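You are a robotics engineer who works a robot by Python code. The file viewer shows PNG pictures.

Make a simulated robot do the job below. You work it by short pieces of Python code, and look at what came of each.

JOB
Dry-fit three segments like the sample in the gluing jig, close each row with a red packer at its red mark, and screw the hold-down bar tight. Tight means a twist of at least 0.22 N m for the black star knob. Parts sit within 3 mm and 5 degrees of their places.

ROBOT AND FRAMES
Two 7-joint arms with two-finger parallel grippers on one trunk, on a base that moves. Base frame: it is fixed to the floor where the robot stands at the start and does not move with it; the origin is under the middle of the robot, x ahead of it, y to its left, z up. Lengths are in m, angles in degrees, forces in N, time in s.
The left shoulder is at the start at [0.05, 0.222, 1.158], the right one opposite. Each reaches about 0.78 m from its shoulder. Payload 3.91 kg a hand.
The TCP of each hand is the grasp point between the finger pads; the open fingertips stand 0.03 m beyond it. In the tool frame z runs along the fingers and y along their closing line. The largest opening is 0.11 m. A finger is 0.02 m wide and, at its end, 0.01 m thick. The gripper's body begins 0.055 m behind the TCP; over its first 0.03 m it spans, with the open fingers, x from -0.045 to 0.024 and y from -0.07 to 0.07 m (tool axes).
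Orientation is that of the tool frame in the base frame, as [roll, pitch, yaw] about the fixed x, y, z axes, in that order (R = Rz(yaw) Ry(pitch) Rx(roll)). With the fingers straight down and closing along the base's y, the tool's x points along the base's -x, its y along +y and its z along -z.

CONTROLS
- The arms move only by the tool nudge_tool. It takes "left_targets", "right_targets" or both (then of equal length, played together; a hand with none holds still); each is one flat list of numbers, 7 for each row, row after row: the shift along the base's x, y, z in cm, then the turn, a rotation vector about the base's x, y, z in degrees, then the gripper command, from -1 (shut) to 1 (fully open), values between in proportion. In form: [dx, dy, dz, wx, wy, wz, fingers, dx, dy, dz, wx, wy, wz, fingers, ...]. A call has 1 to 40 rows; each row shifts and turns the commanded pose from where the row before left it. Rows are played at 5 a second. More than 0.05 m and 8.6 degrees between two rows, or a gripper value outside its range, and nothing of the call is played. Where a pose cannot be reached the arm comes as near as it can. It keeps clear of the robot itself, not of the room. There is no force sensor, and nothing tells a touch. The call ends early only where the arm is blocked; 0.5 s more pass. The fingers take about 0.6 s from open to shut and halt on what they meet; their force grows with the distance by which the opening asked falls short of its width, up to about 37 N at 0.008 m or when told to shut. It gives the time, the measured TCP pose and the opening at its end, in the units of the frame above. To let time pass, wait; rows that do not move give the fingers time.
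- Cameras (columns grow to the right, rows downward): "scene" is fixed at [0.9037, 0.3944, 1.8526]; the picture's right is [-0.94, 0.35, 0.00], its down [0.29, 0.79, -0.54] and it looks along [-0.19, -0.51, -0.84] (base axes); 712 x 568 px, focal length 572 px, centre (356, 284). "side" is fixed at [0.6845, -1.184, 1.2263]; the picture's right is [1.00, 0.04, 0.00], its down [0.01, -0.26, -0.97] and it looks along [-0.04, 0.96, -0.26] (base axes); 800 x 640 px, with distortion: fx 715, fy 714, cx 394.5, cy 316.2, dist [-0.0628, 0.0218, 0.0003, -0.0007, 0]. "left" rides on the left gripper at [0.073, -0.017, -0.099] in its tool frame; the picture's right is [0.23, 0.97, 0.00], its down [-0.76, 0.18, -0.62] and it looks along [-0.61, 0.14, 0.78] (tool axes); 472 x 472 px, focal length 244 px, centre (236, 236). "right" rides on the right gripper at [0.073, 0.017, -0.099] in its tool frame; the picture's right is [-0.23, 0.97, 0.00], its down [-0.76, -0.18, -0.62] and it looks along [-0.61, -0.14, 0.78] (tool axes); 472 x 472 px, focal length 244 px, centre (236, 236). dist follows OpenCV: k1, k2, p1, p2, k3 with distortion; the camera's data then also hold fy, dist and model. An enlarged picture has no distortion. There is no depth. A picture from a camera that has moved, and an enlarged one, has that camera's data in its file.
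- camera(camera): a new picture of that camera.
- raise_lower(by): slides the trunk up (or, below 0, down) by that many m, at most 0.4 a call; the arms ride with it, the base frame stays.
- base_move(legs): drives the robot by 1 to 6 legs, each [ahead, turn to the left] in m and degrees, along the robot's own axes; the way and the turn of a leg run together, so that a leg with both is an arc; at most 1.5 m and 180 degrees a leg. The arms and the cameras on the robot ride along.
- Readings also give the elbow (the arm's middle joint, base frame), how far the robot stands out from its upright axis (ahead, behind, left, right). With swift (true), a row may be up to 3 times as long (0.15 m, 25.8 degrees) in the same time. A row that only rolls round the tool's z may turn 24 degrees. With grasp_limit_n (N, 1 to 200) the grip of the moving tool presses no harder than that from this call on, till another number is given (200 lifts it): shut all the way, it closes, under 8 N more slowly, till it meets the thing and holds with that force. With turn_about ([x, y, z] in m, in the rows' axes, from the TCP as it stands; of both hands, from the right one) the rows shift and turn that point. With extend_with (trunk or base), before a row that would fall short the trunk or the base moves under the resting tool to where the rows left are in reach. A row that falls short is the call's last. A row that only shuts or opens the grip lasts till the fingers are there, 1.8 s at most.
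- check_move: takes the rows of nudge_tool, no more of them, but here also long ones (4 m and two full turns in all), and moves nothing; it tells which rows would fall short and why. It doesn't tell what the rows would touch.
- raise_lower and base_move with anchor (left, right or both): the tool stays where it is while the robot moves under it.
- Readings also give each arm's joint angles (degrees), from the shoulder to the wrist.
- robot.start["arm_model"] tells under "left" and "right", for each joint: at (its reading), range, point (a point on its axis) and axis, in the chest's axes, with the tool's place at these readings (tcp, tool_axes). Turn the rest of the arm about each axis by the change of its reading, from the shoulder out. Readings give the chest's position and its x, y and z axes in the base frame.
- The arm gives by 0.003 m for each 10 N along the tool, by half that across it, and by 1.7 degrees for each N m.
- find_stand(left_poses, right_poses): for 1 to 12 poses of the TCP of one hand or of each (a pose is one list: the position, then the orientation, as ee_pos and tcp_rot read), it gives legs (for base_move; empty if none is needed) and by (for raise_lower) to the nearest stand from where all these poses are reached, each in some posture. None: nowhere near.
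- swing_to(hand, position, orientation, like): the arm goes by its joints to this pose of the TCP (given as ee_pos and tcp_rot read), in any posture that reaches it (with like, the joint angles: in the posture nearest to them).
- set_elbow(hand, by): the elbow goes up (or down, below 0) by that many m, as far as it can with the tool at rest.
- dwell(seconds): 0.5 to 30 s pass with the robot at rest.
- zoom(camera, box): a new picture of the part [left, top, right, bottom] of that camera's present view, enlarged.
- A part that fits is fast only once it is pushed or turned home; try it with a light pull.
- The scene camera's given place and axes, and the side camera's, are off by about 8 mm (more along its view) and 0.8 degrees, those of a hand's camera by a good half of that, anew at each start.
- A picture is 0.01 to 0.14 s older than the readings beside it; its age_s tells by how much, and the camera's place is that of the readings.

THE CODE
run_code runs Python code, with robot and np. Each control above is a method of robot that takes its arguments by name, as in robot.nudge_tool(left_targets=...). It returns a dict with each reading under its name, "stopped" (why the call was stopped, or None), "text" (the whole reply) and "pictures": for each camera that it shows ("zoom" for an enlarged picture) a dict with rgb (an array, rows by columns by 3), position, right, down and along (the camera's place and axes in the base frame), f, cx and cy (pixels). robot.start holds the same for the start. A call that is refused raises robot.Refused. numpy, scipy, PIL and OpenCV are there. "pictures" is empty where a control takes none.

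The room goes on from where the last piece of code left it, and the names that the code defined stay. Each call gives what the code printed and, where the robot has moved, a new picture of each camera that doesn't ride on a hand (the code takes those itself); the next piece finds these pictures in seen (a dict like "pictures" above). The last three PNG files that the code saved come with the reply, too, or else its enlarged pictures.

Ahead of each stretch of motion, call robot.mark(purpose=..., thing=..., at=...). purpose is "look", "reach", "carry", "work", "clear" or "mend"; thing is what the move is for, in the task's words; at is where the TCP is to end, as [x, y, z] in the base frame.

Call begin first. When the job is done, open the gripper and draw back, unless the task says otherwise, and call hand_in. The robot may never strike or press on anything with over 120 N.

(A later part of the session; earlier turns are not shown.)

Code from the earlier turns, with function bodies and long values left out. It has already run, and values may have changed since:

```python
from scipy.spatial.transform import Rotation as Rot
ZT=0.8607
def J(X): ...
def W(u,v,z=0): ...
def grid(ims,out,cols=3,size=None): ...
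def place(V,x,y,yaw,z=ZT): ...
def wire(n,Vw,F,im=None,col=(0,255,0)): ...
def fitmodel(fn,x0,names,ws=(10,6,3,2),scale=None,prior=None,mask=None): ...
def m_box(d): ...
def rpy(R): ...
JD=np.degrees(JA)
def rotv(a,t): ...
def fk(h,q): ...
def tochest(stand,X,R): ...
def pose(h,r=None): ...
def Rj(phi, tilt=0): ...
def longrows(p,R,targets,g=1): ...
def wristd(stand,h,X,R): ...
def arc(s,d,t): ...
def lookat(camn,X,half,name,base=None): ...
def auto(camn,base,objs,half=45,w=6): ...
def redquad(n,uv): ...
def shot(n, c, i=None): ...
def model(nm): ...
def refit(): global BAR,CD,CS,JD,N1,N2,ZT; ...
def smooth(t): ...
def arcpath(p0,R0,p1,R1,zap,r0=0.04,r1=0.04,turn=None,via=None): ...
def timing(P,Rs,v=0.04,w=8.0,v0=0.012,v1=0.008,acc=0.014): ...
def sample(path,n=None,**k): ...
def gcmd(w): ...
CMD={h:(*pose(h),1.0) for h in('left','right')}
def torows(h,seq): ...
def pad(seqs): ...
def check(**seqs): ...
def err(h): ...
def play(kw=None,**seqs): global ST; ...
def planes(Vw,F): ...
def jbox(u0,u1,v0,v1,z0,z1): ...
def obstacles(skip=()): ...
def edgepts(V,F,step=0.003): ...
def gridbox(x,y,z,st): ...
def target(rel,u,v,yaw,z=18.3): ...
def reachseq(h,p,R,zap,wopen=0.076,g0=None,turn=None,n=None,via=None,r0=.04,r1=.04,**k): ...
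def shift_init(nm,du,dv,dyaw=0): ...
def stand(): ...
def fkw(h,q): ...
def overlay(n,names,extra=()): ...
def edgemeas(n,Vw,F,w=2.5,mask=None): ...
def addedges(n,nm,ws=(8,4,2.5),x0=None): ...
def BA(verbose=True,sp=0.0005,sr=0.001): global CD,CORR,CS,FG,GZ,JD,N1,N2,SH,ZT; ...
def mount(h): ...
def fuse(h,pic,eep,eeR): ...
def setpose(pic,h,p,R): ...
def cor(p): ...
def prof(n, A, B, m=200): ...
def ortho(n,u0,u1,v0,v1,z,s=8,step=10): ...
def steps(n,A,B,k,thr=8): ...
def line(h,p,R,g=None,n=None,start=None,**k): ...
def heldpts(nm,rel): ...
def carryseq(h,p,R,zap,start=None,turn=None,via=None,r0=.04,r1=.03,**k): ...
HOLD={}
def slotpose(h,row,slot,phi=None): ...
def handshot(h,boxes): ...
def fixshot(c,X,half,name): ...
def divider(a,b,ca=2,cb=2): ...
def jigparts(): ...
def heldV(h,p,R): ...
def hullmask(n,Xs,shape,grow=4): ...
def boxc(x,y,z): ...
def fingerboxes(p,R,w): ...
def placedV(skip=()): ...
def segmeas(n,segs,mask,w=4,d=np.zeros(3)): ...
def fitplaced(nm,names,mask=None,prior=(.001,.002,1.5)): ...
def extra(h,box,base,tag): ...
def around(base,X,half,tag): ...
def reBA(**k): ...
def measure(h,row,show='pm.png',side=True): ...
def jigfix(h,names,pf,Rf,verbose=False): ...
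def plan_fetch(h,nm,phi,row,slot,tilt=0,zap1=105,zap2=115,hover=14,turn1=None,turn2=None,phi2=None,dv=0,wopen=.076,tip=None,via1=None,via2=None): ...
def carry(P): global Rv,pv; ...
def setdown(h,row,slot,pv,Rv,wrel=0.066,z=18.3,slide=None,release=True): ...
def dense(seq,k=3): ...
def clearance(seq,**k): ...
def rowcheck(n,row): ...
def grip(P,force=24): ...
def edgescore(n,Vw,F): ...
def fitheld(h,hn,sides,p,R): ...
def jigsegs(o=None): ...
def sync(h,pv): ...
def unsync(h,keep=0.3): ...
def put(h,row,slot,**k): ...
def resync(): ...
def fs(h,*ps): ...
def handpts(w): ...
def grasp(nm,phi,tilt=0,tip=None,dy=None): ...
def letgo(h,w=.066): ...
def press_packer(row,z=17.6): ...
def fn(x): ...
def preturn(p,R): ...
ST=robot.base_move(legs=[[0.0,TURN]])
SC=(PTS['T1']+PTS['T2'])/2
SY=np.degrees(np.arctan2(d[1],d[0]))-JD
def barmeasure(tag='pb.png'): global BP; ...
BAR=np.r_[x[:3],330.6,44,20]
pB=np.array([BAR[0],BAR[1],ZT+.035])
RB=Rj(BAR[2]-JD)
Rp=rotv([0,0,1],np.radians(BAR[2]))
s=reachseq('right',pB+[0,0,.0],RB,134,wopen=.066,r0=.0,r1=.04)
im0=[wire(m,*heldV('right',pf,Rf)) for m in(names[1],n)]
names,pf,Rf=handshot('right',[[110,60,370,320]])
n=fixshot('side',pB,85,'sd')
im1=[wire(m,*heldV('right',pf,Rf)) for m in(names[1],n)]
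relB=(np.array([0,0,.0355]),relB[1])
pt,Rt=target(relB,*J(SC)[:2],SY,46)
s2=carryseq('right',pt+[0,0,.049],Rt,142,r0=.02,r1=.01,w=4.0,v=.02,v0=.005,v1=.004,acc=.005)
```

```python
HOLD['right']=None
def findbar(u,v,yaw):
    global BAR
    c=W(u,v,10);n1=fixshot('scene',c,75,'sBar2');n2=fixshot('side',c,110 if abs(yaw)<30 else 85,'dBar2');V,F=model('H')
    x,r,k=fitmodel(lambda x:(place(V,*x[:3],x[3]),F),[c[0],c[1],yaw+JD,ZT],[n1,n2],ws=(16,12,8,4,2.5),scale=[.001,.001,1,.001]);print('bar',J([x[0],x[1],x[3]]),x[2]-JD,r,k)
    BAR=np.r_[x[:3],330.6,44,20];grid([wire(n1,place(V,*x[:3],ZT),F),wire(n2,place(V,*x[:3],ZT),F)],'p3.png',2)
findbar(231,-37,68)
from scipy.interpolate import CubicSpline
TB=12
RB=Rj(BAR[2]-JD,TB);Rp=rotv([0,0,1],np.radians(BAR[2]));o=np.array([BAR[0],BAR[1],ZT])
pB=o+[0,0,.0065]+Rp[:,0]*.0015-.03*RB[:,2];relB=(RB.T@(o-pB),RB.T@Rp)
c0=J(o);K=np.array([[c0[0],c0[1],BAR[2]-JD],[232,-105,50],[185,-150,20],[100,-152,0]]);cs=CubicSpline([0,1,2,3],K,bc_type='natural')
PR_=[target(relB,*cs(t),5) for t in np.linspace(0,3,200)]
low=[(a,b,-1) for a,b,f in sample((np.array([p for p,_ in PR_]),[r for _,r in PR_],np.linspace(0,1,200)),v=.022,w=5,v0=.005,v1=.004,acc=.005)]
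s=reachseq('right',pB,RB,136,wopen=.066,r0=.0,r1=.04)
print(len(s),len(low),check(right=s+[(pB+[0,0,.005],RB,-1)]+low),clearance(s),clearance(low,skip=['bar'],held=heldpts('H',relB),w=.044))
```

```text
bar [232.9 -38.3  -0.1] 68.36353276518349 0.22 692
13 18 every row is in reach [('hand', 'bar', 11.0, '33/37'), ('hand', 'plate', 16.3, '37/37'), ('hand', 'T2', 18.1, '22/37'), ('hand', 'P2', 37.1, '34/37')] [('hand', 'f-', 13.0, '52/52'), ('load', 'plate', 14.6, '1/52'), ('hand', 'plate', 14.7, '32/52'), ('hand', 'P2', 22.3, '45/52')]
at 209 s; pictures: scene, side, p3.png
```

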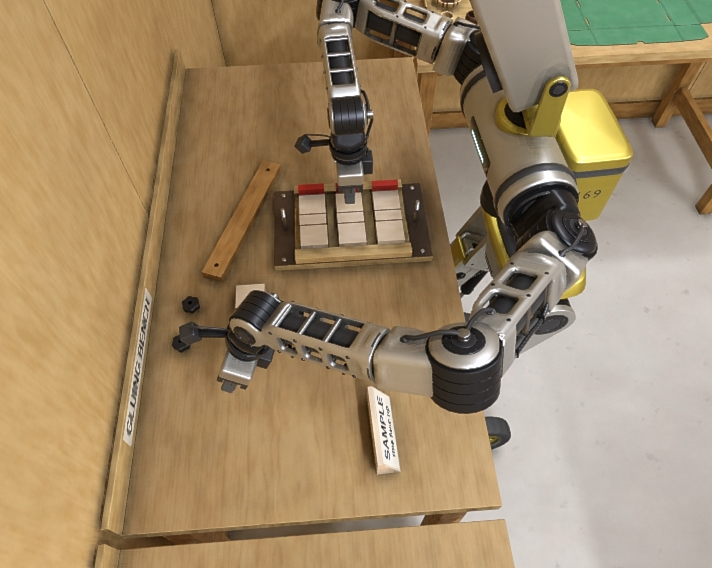

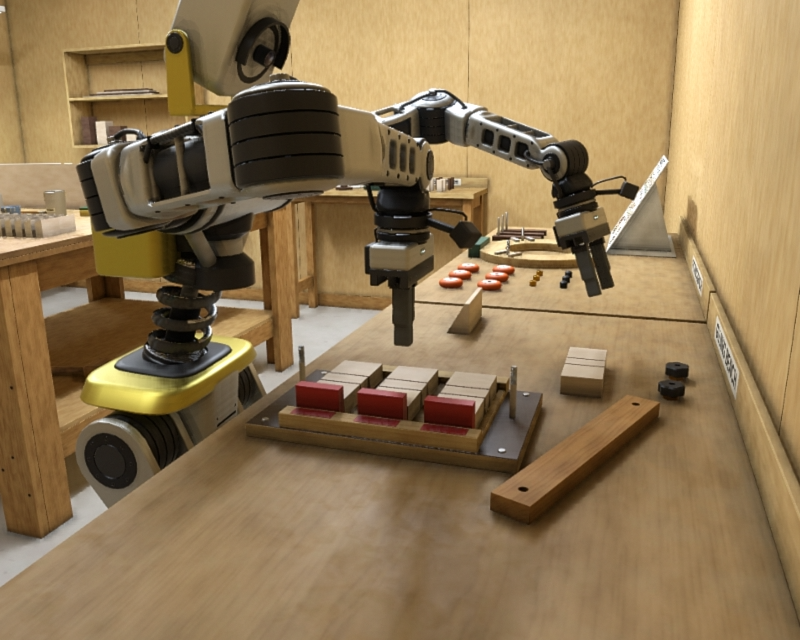

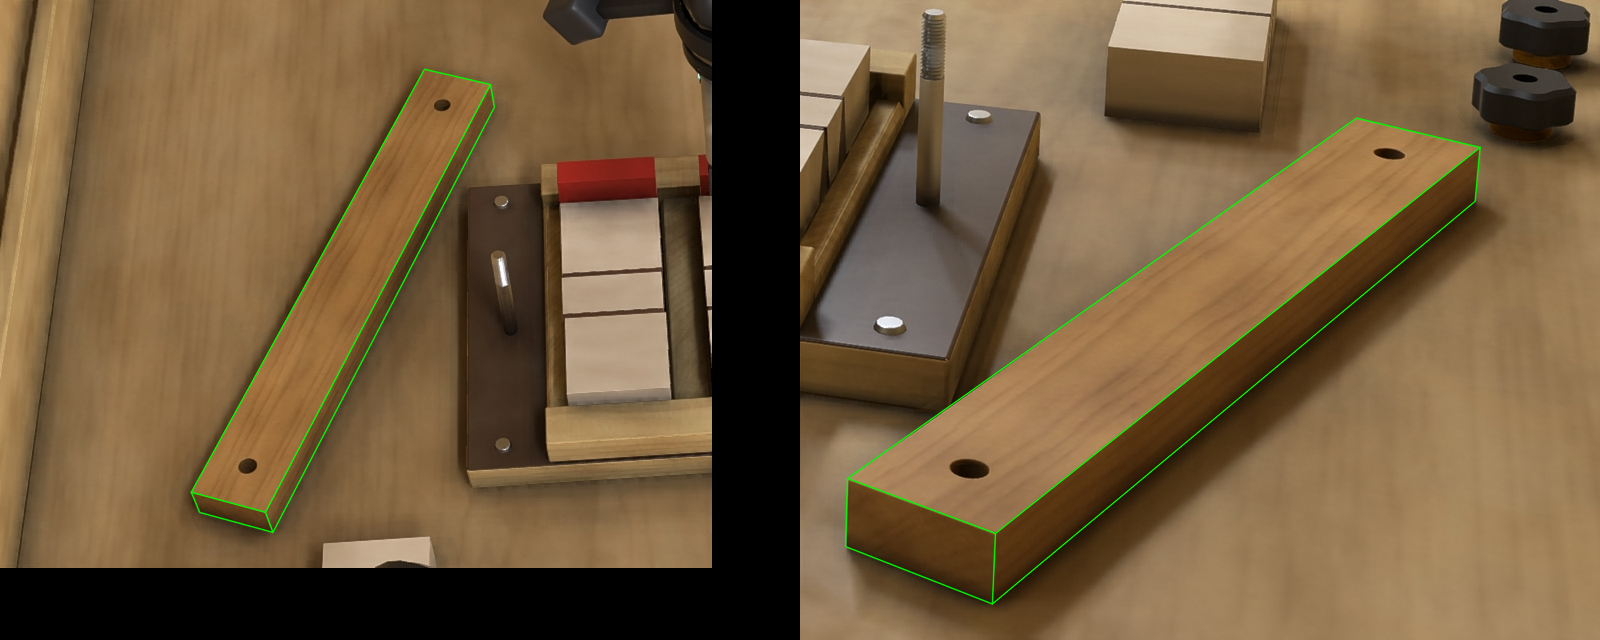

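```python
import inspect
print(len(s), len(low))
print(J(pB), rpy(RB))
for p,R,g in s: print(np.round(J(p),1), np.round(rpy(R),1), round(g,2))
print()
for p,R,g in low: print(np.round(J(p),1), np.round(rpy(R),1), round(g,2))
from PIL import Image
a=robot.camera(camera='scene')['pictures']['scene']['rgb']; Image.fromarray(a).save('sc.png')
a=robot.camera(camera='side')['pictures']['side']['rgb']; Image.fromarray(a).save('sd.png')
```

```text
13 18
[231.2 -42.7  35.8] [180.0, -11.999999999999991, 52.45743355241797]
[ 12.4   5.3 136. ] [-180.    -0.6  -12.2] -1.0
[ 37.9  -0.3 136. ] [-180.    -2.    -4.7] -0.89
[ 63.5  -5.9 136. ] [-180.    -3.3    2.9] -0.62
[ 89.1 -11.5 136. ] [-180.    -4.6   10.5] -0.3
[114.7 -17.2 136. ] [-180.   -6.   18.] 0.0
[140.3 -22.8 136. ] [-180.    -7.3   25.6] 0.18
[165.9 -28.4 135.7] [-180.    -8.6   33.2] 0.2
[191.5 -34.  132.7] [-180.    -9.9   40.7] 0.2
[217.1 -39.6 122.7] [-180.   -11.3   48.3] 0.2
[231.2 -42.7  93.8] [180.  -12.   52.5] 0.2
[231.2 -42.7  66.7] [180.  -12.   52.5] 0.2
[231.2 -42.7  47.4] [180.  -12.   52.5] 0.2
[231.2 -42.7  35.8] [180.  -12.   52.5] 0.2

[232.  -50.   40.8] [180.  -12.   50.9] -1
[233.1 -62.   40.8] [180.  -12.   48.3] -1
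[233.8 -78.9  40.8] [180.  -12.   44.2] -1
[232.5 -95.2  40.8] [180.  -12.   39.3] -1
[ 229.2 -108.    40.8] [180.  -12.   34.4] -1
[ 224.4 -118.3   40.8] [180.  -12.   29.5] -1
[ 218.5 -127.    40.8] [180.  -12.   24.6] -1
[ 211.6 -134.5   40.8] [180.  -12.   19.7] -1
[ 203.5 -140.9   40.8] [180.  -12.   14.7] -1
[ 194.1 -146.5   40.8] [180.  -12.    9.8] -1
[ 182.8 -151.    40.8] [180.  -12.    4.9] -1
[ 168.6 -154.1   40.8] [180. -12.   0.] -1
[ 150.8 -155.5   40.8] [180.  -12.   -4.8] -1
[ 133.9 -155.2   40.8] [180.  -12.   -8.6] -1
[ 119.9 -154.3   40.8] [180.  -12.  -11.4] -1
[ 108.8 -153.4   40.8] [180.  -12.  -13.4] -1
[ 100.6 -152.5   40.8] [180.  -12.  -14.9] -1
[  95.3 -152.    40.8] [180.  -12.  -15.9] -1
at 209 s; pictures: sc.png, sd.png
```

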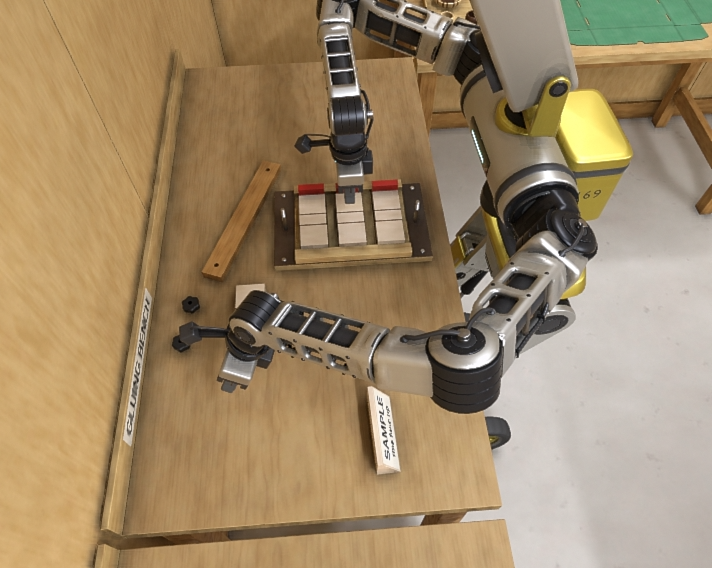

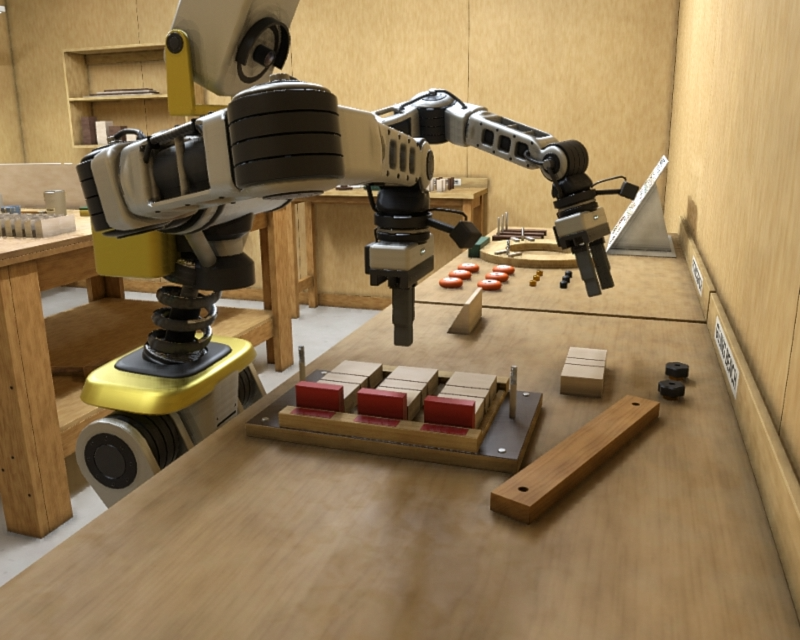

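```python
robot.mark(purpose='mend',thing='hold-down bar',at=pB.tolist())
play(kw=dict(grasp_limit_n=30),right=s+[(pB,RB,-1)]*3)
print(ST['text'])
names,pf,Rf=handshot('right',[[90,0,380,290]])
print(J(pf),rpy(Rf))
n1=fixshot('side',W(232.9,-38.3,15),50,'g1');n2=fixshot('scene',W(232.9,-38.3,15),50,'g2')
```

```text
right t 212.9 at [230.7 -41.1  36. ] err [-0.5  1.6  0.2] [ 0.04  0.09 -0.24] w 0.0435 q [85, 31, -98, 73, -86, 68, -24] chest z 1.1591
t: 212.9
left_ee_pos: [0.9568, -0.0427, 0.9881]
left_tcp_rot: [179.8, -20.0, -30.7]
left_gripper_width: 0.0561
left_joint angles: [114.1, 46.7, -124.9, 87.7, -78.6, 55.3, 18.1]
left_elbow: [0.6951, 0.1819, 1.2369]
right_ee_pos: [0.8627, -0.4445, 0.8947]
right_tcp_rot: [-179.9, -12.0, 52.2]
right_gripper_width: 0.0435
right_joint angles: [85.1, 30.8, -97.6, 73.0, -86.1, 68.0, -23.8]
right_elbow: [0.5841, -0.6022, 1.1313]
right joints allow a turn about the tool's z of: [200.0, -140.0]
trunk travel left (down, up): [-0.401, 0.081]
robot x, y, heading: [0.3572, -0.1823, -12.7]
stands out: [0.614, 0.293, 0.5, 0.424]
chest position: [0.3569, -0.1825, 1.1591]
chest axes: [[0.9759, -0.2183, 0.0], [0.2183, 0.9759, 0.0], [0.0, 0.0, 1.0]]
[232.1 -40.8  35.5] [-179.9343131768007, -12.067760063203712, 52.300514241853854]
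at 213 s; pictures: scene, side, 456_zoom.png, 457_zoom.png, 458_zoom.png
```

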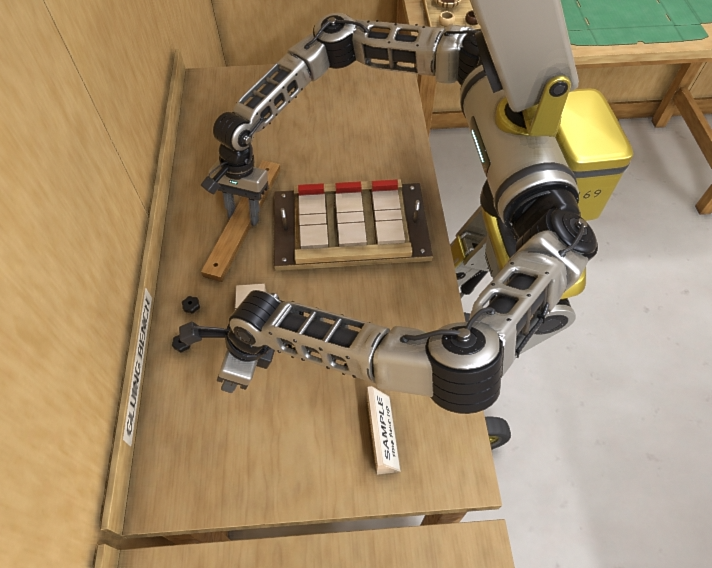

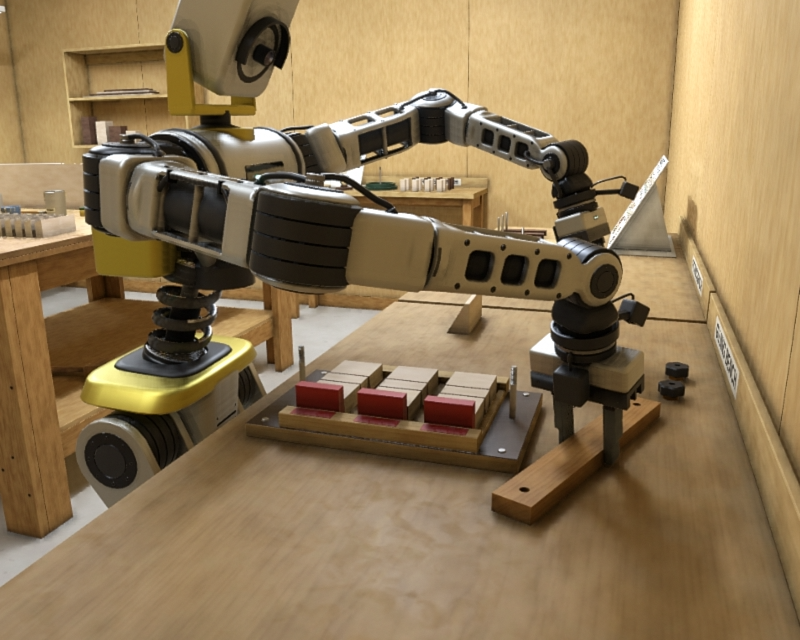

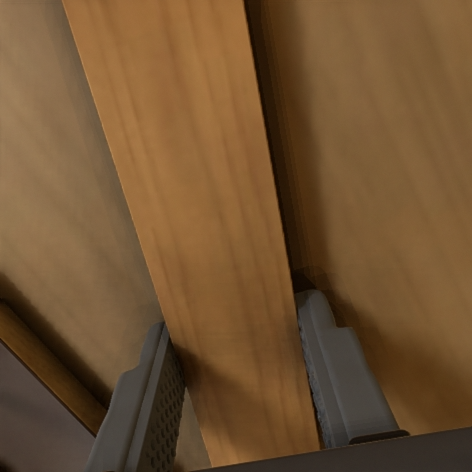

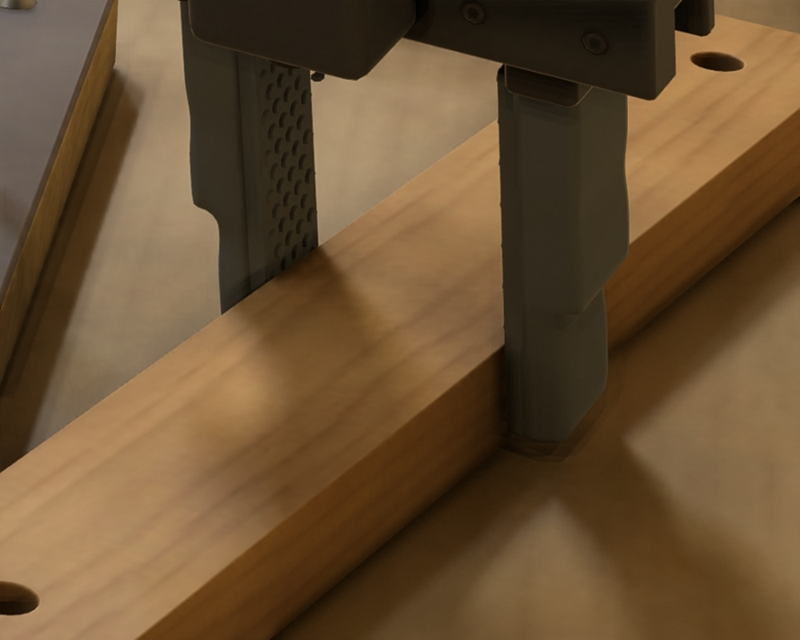

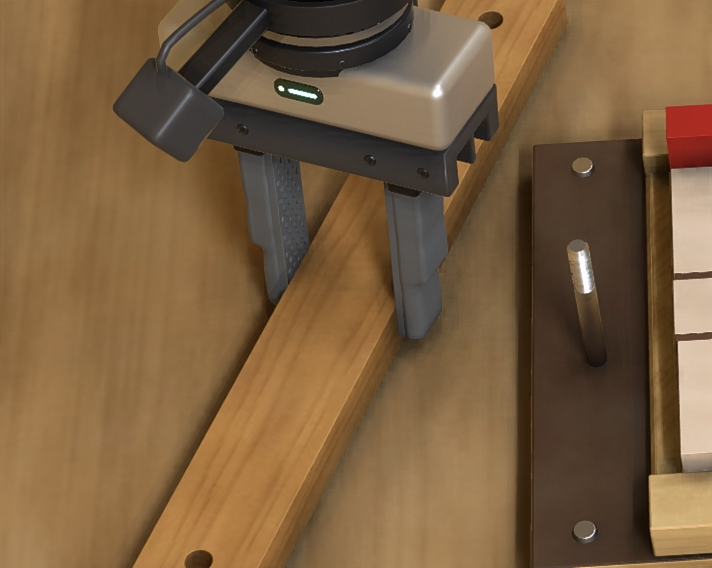

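```python
HOLD['right']=('H',relB)
robot.mark(purpose='carry',thing='hold-down bar',at=low[-1][0].tolist())
play(right=[(pB+[0,0,.0035],RB,-1),(pB+[0,0,.005],RB,-1)]+low)
pf,Rf=barmeasure()
```

```text
right t 217.3 at [  96.2 -152.9   40.7] err [ 0.9 -0.9 -0.1] [0.1  0.1  0.03] w 0.0435 q [88, 62, -103, 119, -109, 72, 65] chest z 1.1591
fit 0.26 1025 centre [ 100.2 -151.5    5.4] hand [  96.9 -151.8   40.9] cmd [  95.3 -152.    40.8]
holes (underside) [array([ 240.4, -150.7,    5.3]), array([ -40.1, -152.3,    5.6])] studs [140.5   8.2  84.3] [-140.3    7.9   83.8] roll 0.14
at 217 s; pictures: scene, side, pb.png
```

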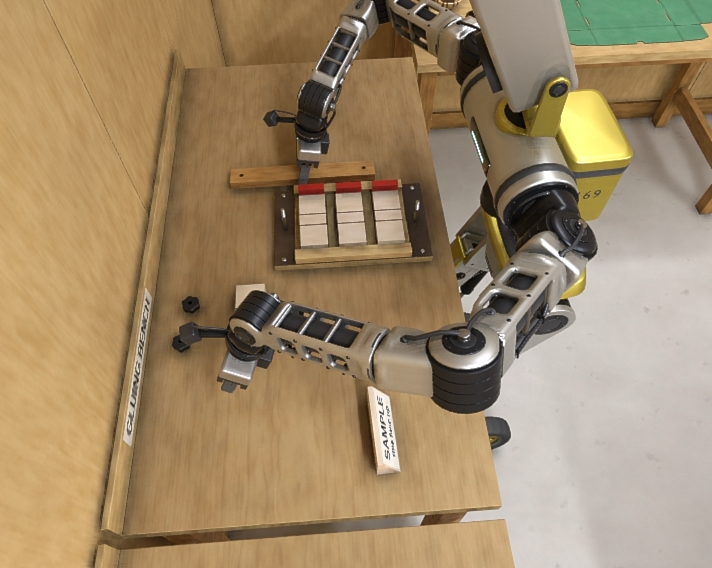

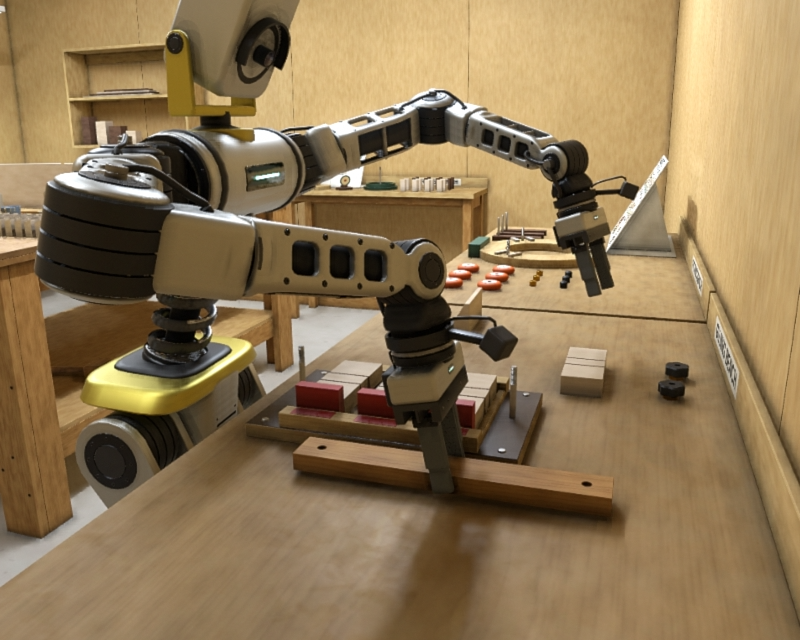

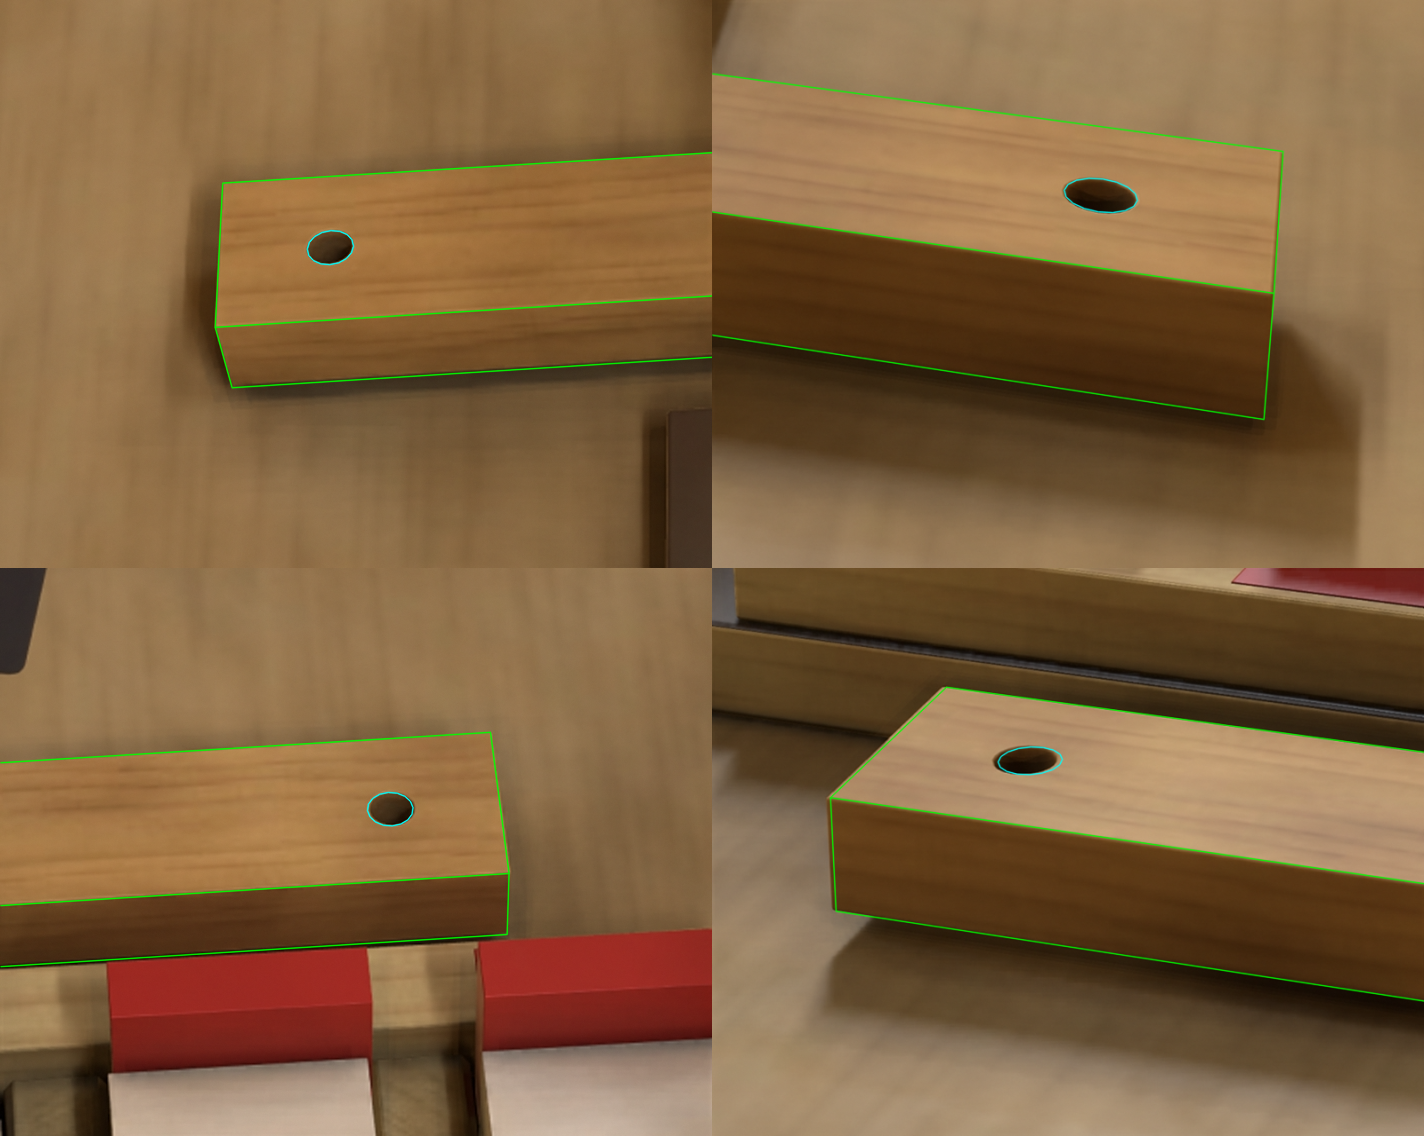

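```python
pT,RT=target(relB,*J(SC)[:2],SY,46)
p0,R0,g=CMD['right']
pu=p0.copy();pu[2]=pT[2]+.047
up=line('right',pu,R0,v=.07,v0=.02,v1=.02)
over=line('right',pT+[0,0,.047],RT,start=up[-1],v=.09,v0=.02,v1=.02)
print(len(up),len(over),[np.round(J(a),1).tolist() for a,b,c in up+over])
print(check(right=up+over))
robot.mark(purpose='carry',thing='hold-down bar',at=(pT).tolist())
play(right=up)
pf,Rf=barmeasure()
```

```text
4 6 [[95.3, -152.0, 60.7], [95.3, -152.0, 87.4], [95.3, -152.0, 110.7], [95.3, -152.0, 128.8], [82.5, -131.5, 128.8], [63.5, -101.1, 128.8], [41.1, -65.3, 128.8], [22.2, -34.9, 128.8], [6.9, -10.5, 128.8], [-4.6, 8.0, 128.8]]
every row is in reach
right t 218.5 at [  94.3 -150.9  129. ] err [-1.   1.1  0.2] [0.1  0.1  0.13] w 0.0435 q [99, 63, -97, 122, -97, 83, 62] chest z 1.1594
fit 0.25 1040 centre [  98.2 -150.3   95. ] hand [  94.9 -151.   129.8] cmd [  95.3 -152.   128.8]
holes (underside) [array([ 238.5, -149.7,   95. ]), array([ -42. , -151. ,   95.1])] studs [140.5   8.2  84.3] [-140.3    7.9   83.8] roll 0.14
at 219 s; pictures: scene, side, pb.png
```

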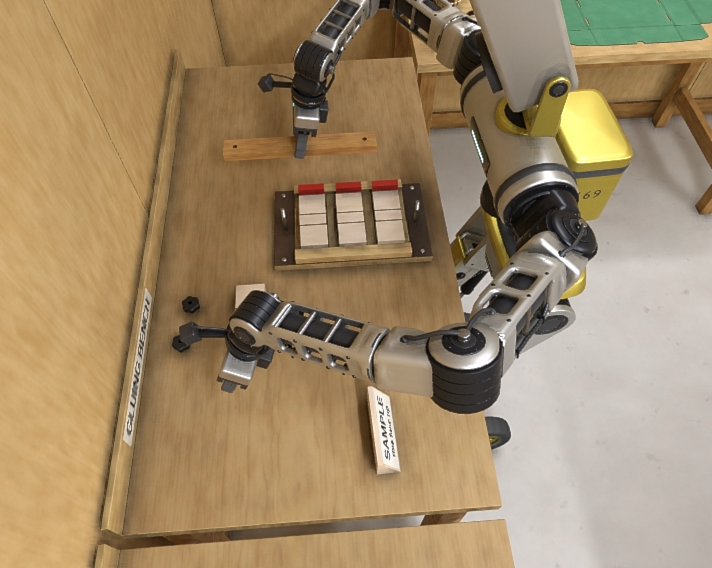

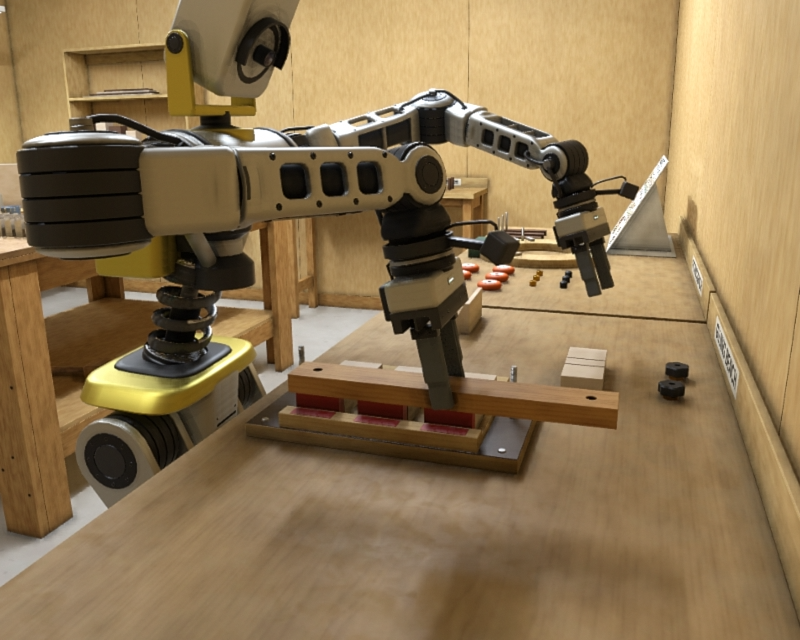

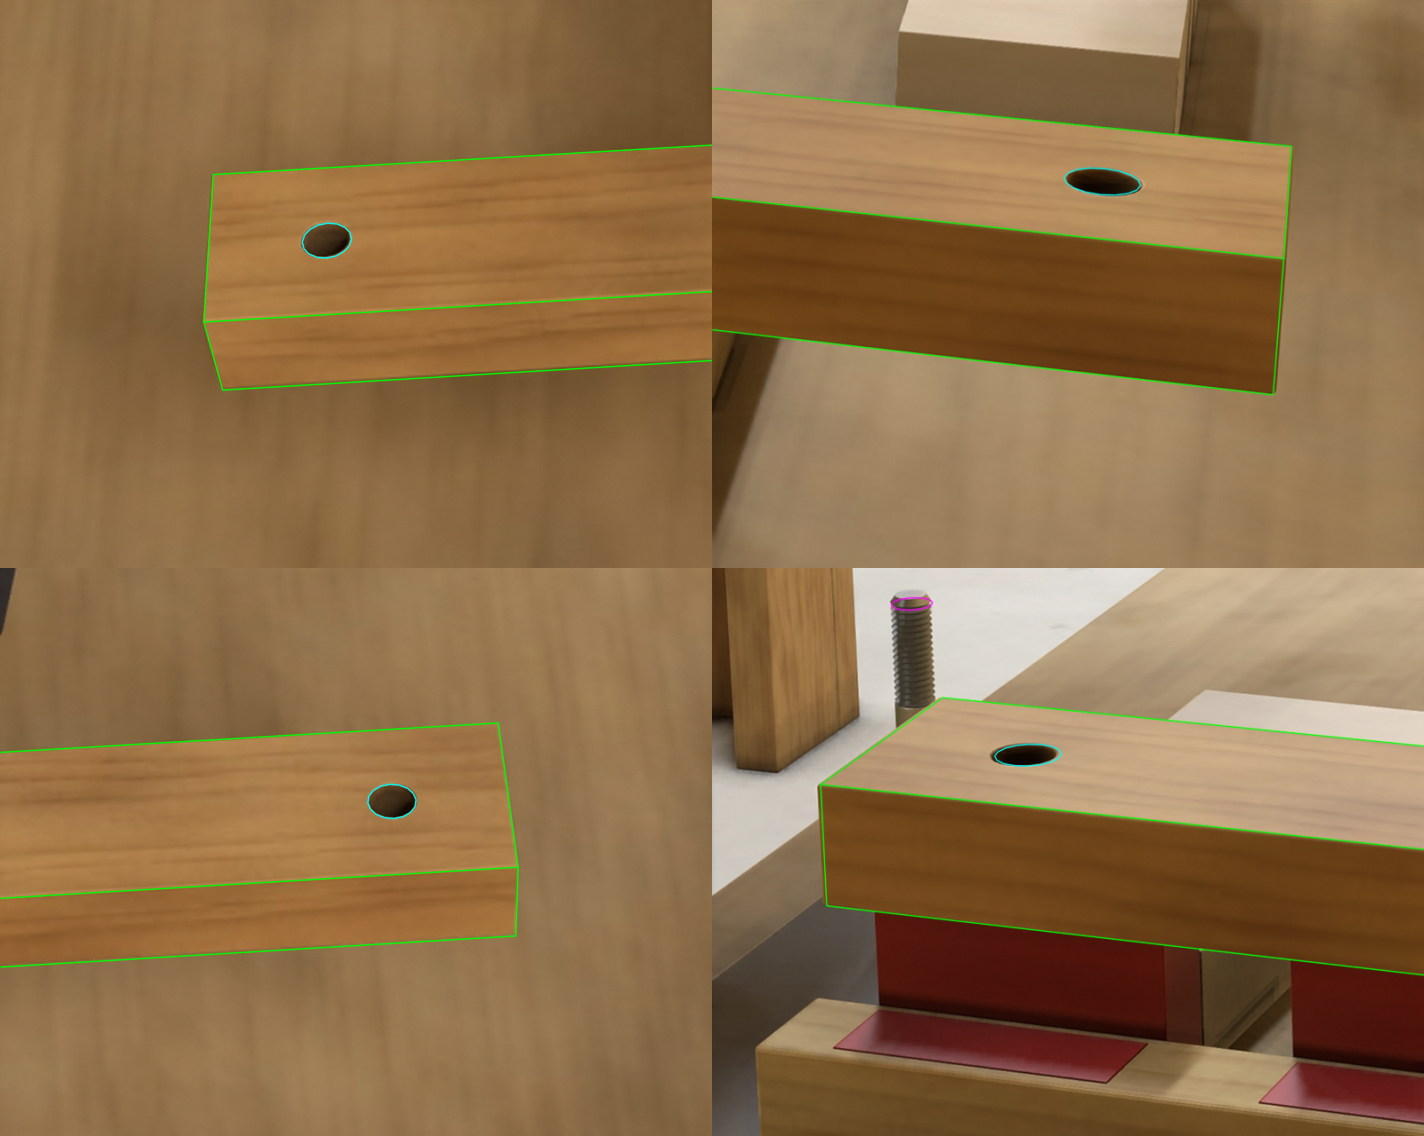

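```python
def ease(h,p,R,n,g=None,start=None):
    p0,R0,g0=start or CMD[h];g=g0 if g is None else g;w=Rot.from_matrix(R@R0.T).as_rotvec()
    out=[]
    for i in range(1,n+1):
        x=i/n;x=.5-.5*np.cos(np.pi*x)
        out.append((p0+(p-p0)*x,Rot.from_rotvec(w*x).as_matrix()@R0,g))
    return out
c2,R2=BP
rel2=(Rf.T@(c2-pf),Rf.T@R2)
print(rel2[0]*1000,relB[0]*1000,np.degrees(Rot.from_matrix(rel2[1]@relB[1].T).as_rotvec()))
HOLD['right']=('H',rel2)
pT,RT=target(rel2,*J(SC)[:2],SY,46)
over=ease('right',pT+[0,0,.045],RT,12)
print(J(pT),rpy(RT));print(check(right=over))
robot.mark(purpose='carry',thing='hold-down bar',at=(pT).tolist())
play(right=over)
pf,Rf=barmeasure()
```

```text
[-3.9851 -0.5946 34.7175] [-2.8186  0.     36.0461] [-0.1313 -0.0269 -0.2171]
[-3.2  7.3 80.8] [-179.82251499033535, -12.026540173467971, -16.06362476132007]
every row is in reach
right t 221.2 at [ -4.    9.4 126.8] err [-0.8  2.1  1.1] [-0.08  0.13  0.25] w 0.0435 q [98, 32, -95, 133, -97, 88, 104] chest z 1.1565
fit 0.47 1061 centre [-0.5  9.7 91.4] hand [ -3.6   9.  126.4] cmd [ -3.2   7.3 125.8]
holes (underside) [array([139.7,  10.3,  91.3]), array([-140.8,    9.1,   91.5])] studs [140.5   8.2  84.3] [-140.3    7.9   83.8] roll 0.16
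at 221 s; pictures: scene, side, pb.png
```

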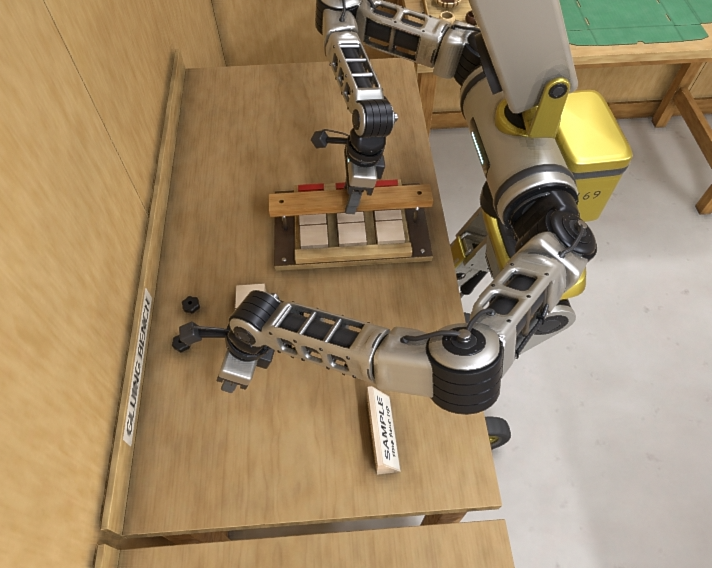

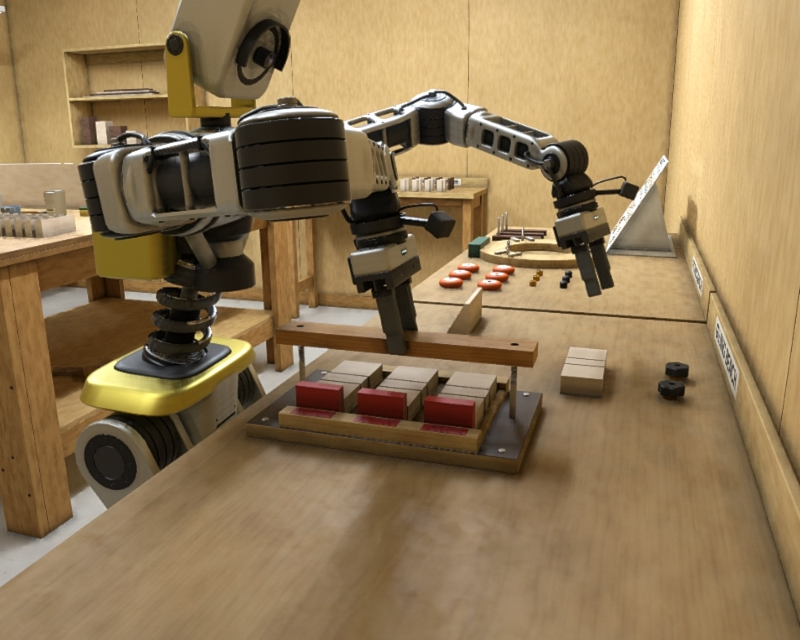

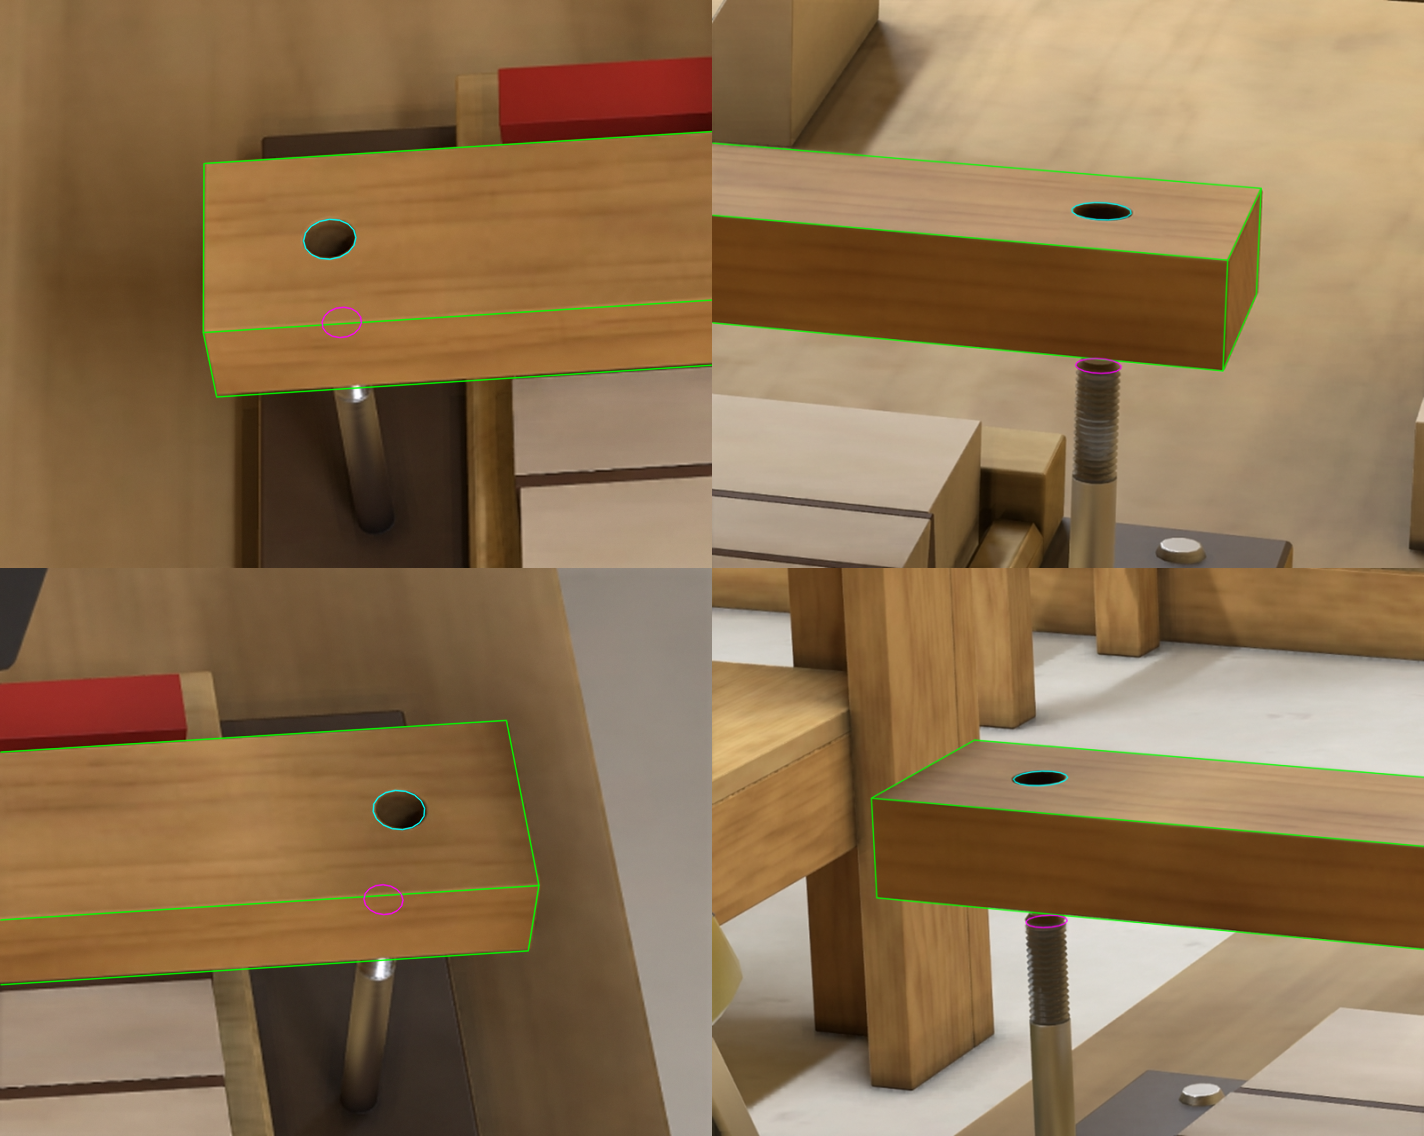

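```python
p0,R0,g=CMD['right']
d=W(0.3,-0.9,-4.6)-W(0,0,0)
R1=rotv([0,0,1],np.radians(-0.1))@R0
play(right=ease('right',p0+d,R1,2))
pf,Rf=barmeasure()
```

```text
right t 222.1 at [ -2.9   9.3 120.9] err [ 0.1  2.9 -0.2] [ 0.02 -0.07 -0.13] w 0.0435 q [98, 33, -95, 133, -98, 88, 104] chest z 1.1565
fit 0.48 1066 centre [ 0.2  8.3 87. ] hand [ -2.5   8.4 121.4] cmd [ -2.9   6.4 121.2]
holes (underside) [array([140.4,   7.8,  86.9]), array([-140.1,    8.9,   87. ])] studs [140.5   8.2  84.3] [-140.3    7.9   83.8] roll 0.13
at 222 s; pictures: scene, side, pb.png
```

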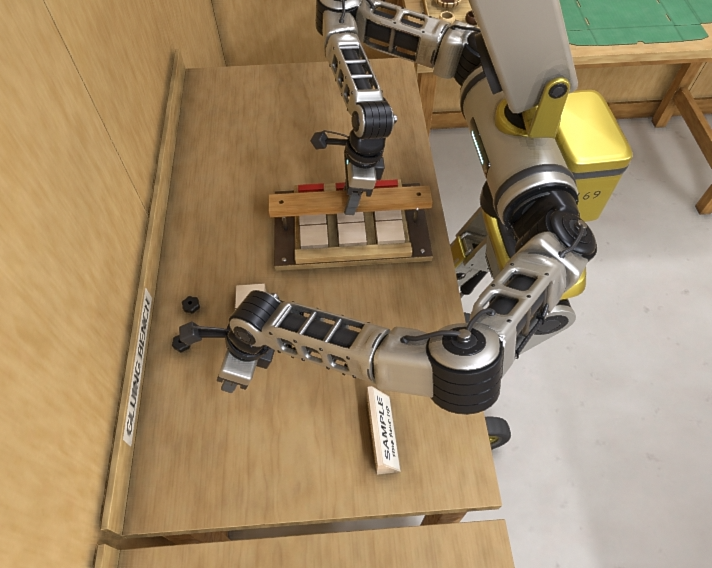

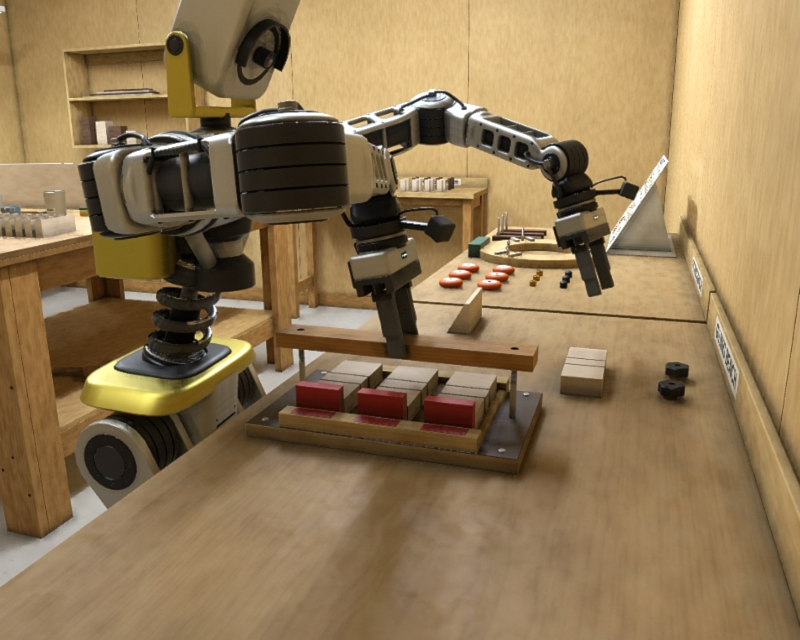

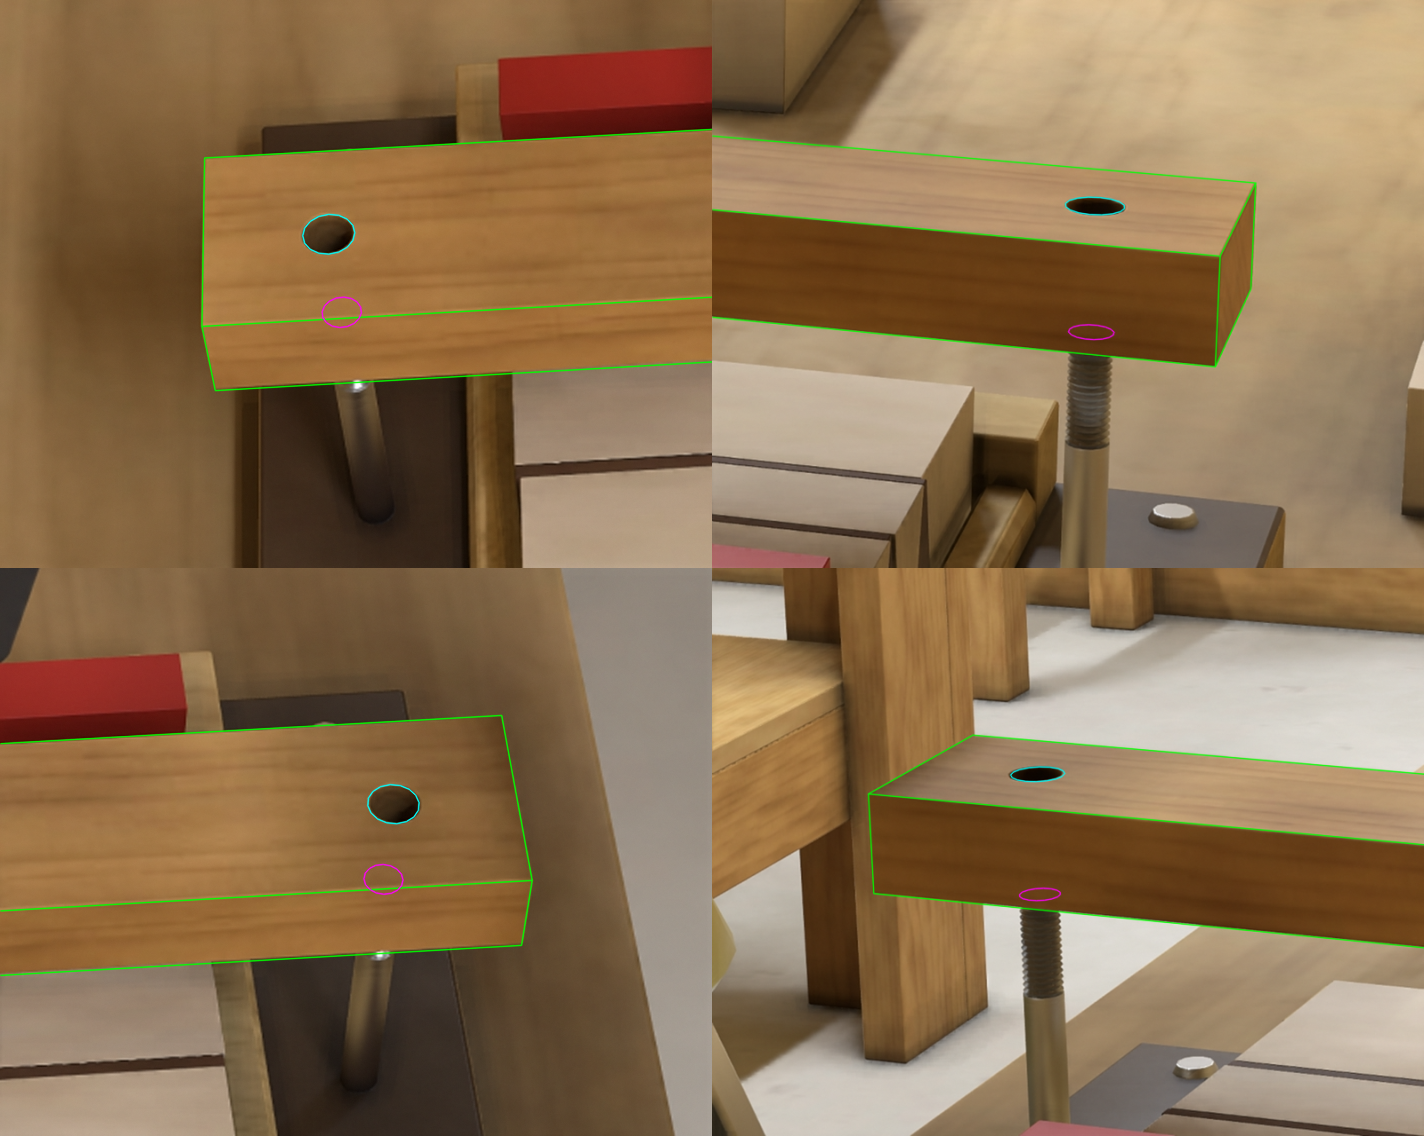

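```python
p0,R0,g=CMD['right']
R1=rotv([0,0,1],np.radians(0.06))@R0
play(right=ease('right',p0+[0,0,-.010],R1,4))
pf,Rf=barmeasure()
```

```text
right t 223.4 at [ -3.2   7.3 112.3] err [-0.3  0.9  1.2] [ 0.02 -0.07 -0.19] w 0.0435 q [97, 33, -97, 133, -100, 87, 104] chest z 1.1565
fit 0.39 1057 centre [ 0.6  7.9 76.3] hand [ -2.9   7.7 111.7] cmd [ -2.9   6.4 111.2]
holes (underside) [array([140.9,   7.4,  76.2]), array([-139.6,    8.5,   76.4])] studs [140.5   8.2  84.3] [-140.3    7.9   83.8] roll 0.15
at 223 s; pictures: scene, side, pb.png
```

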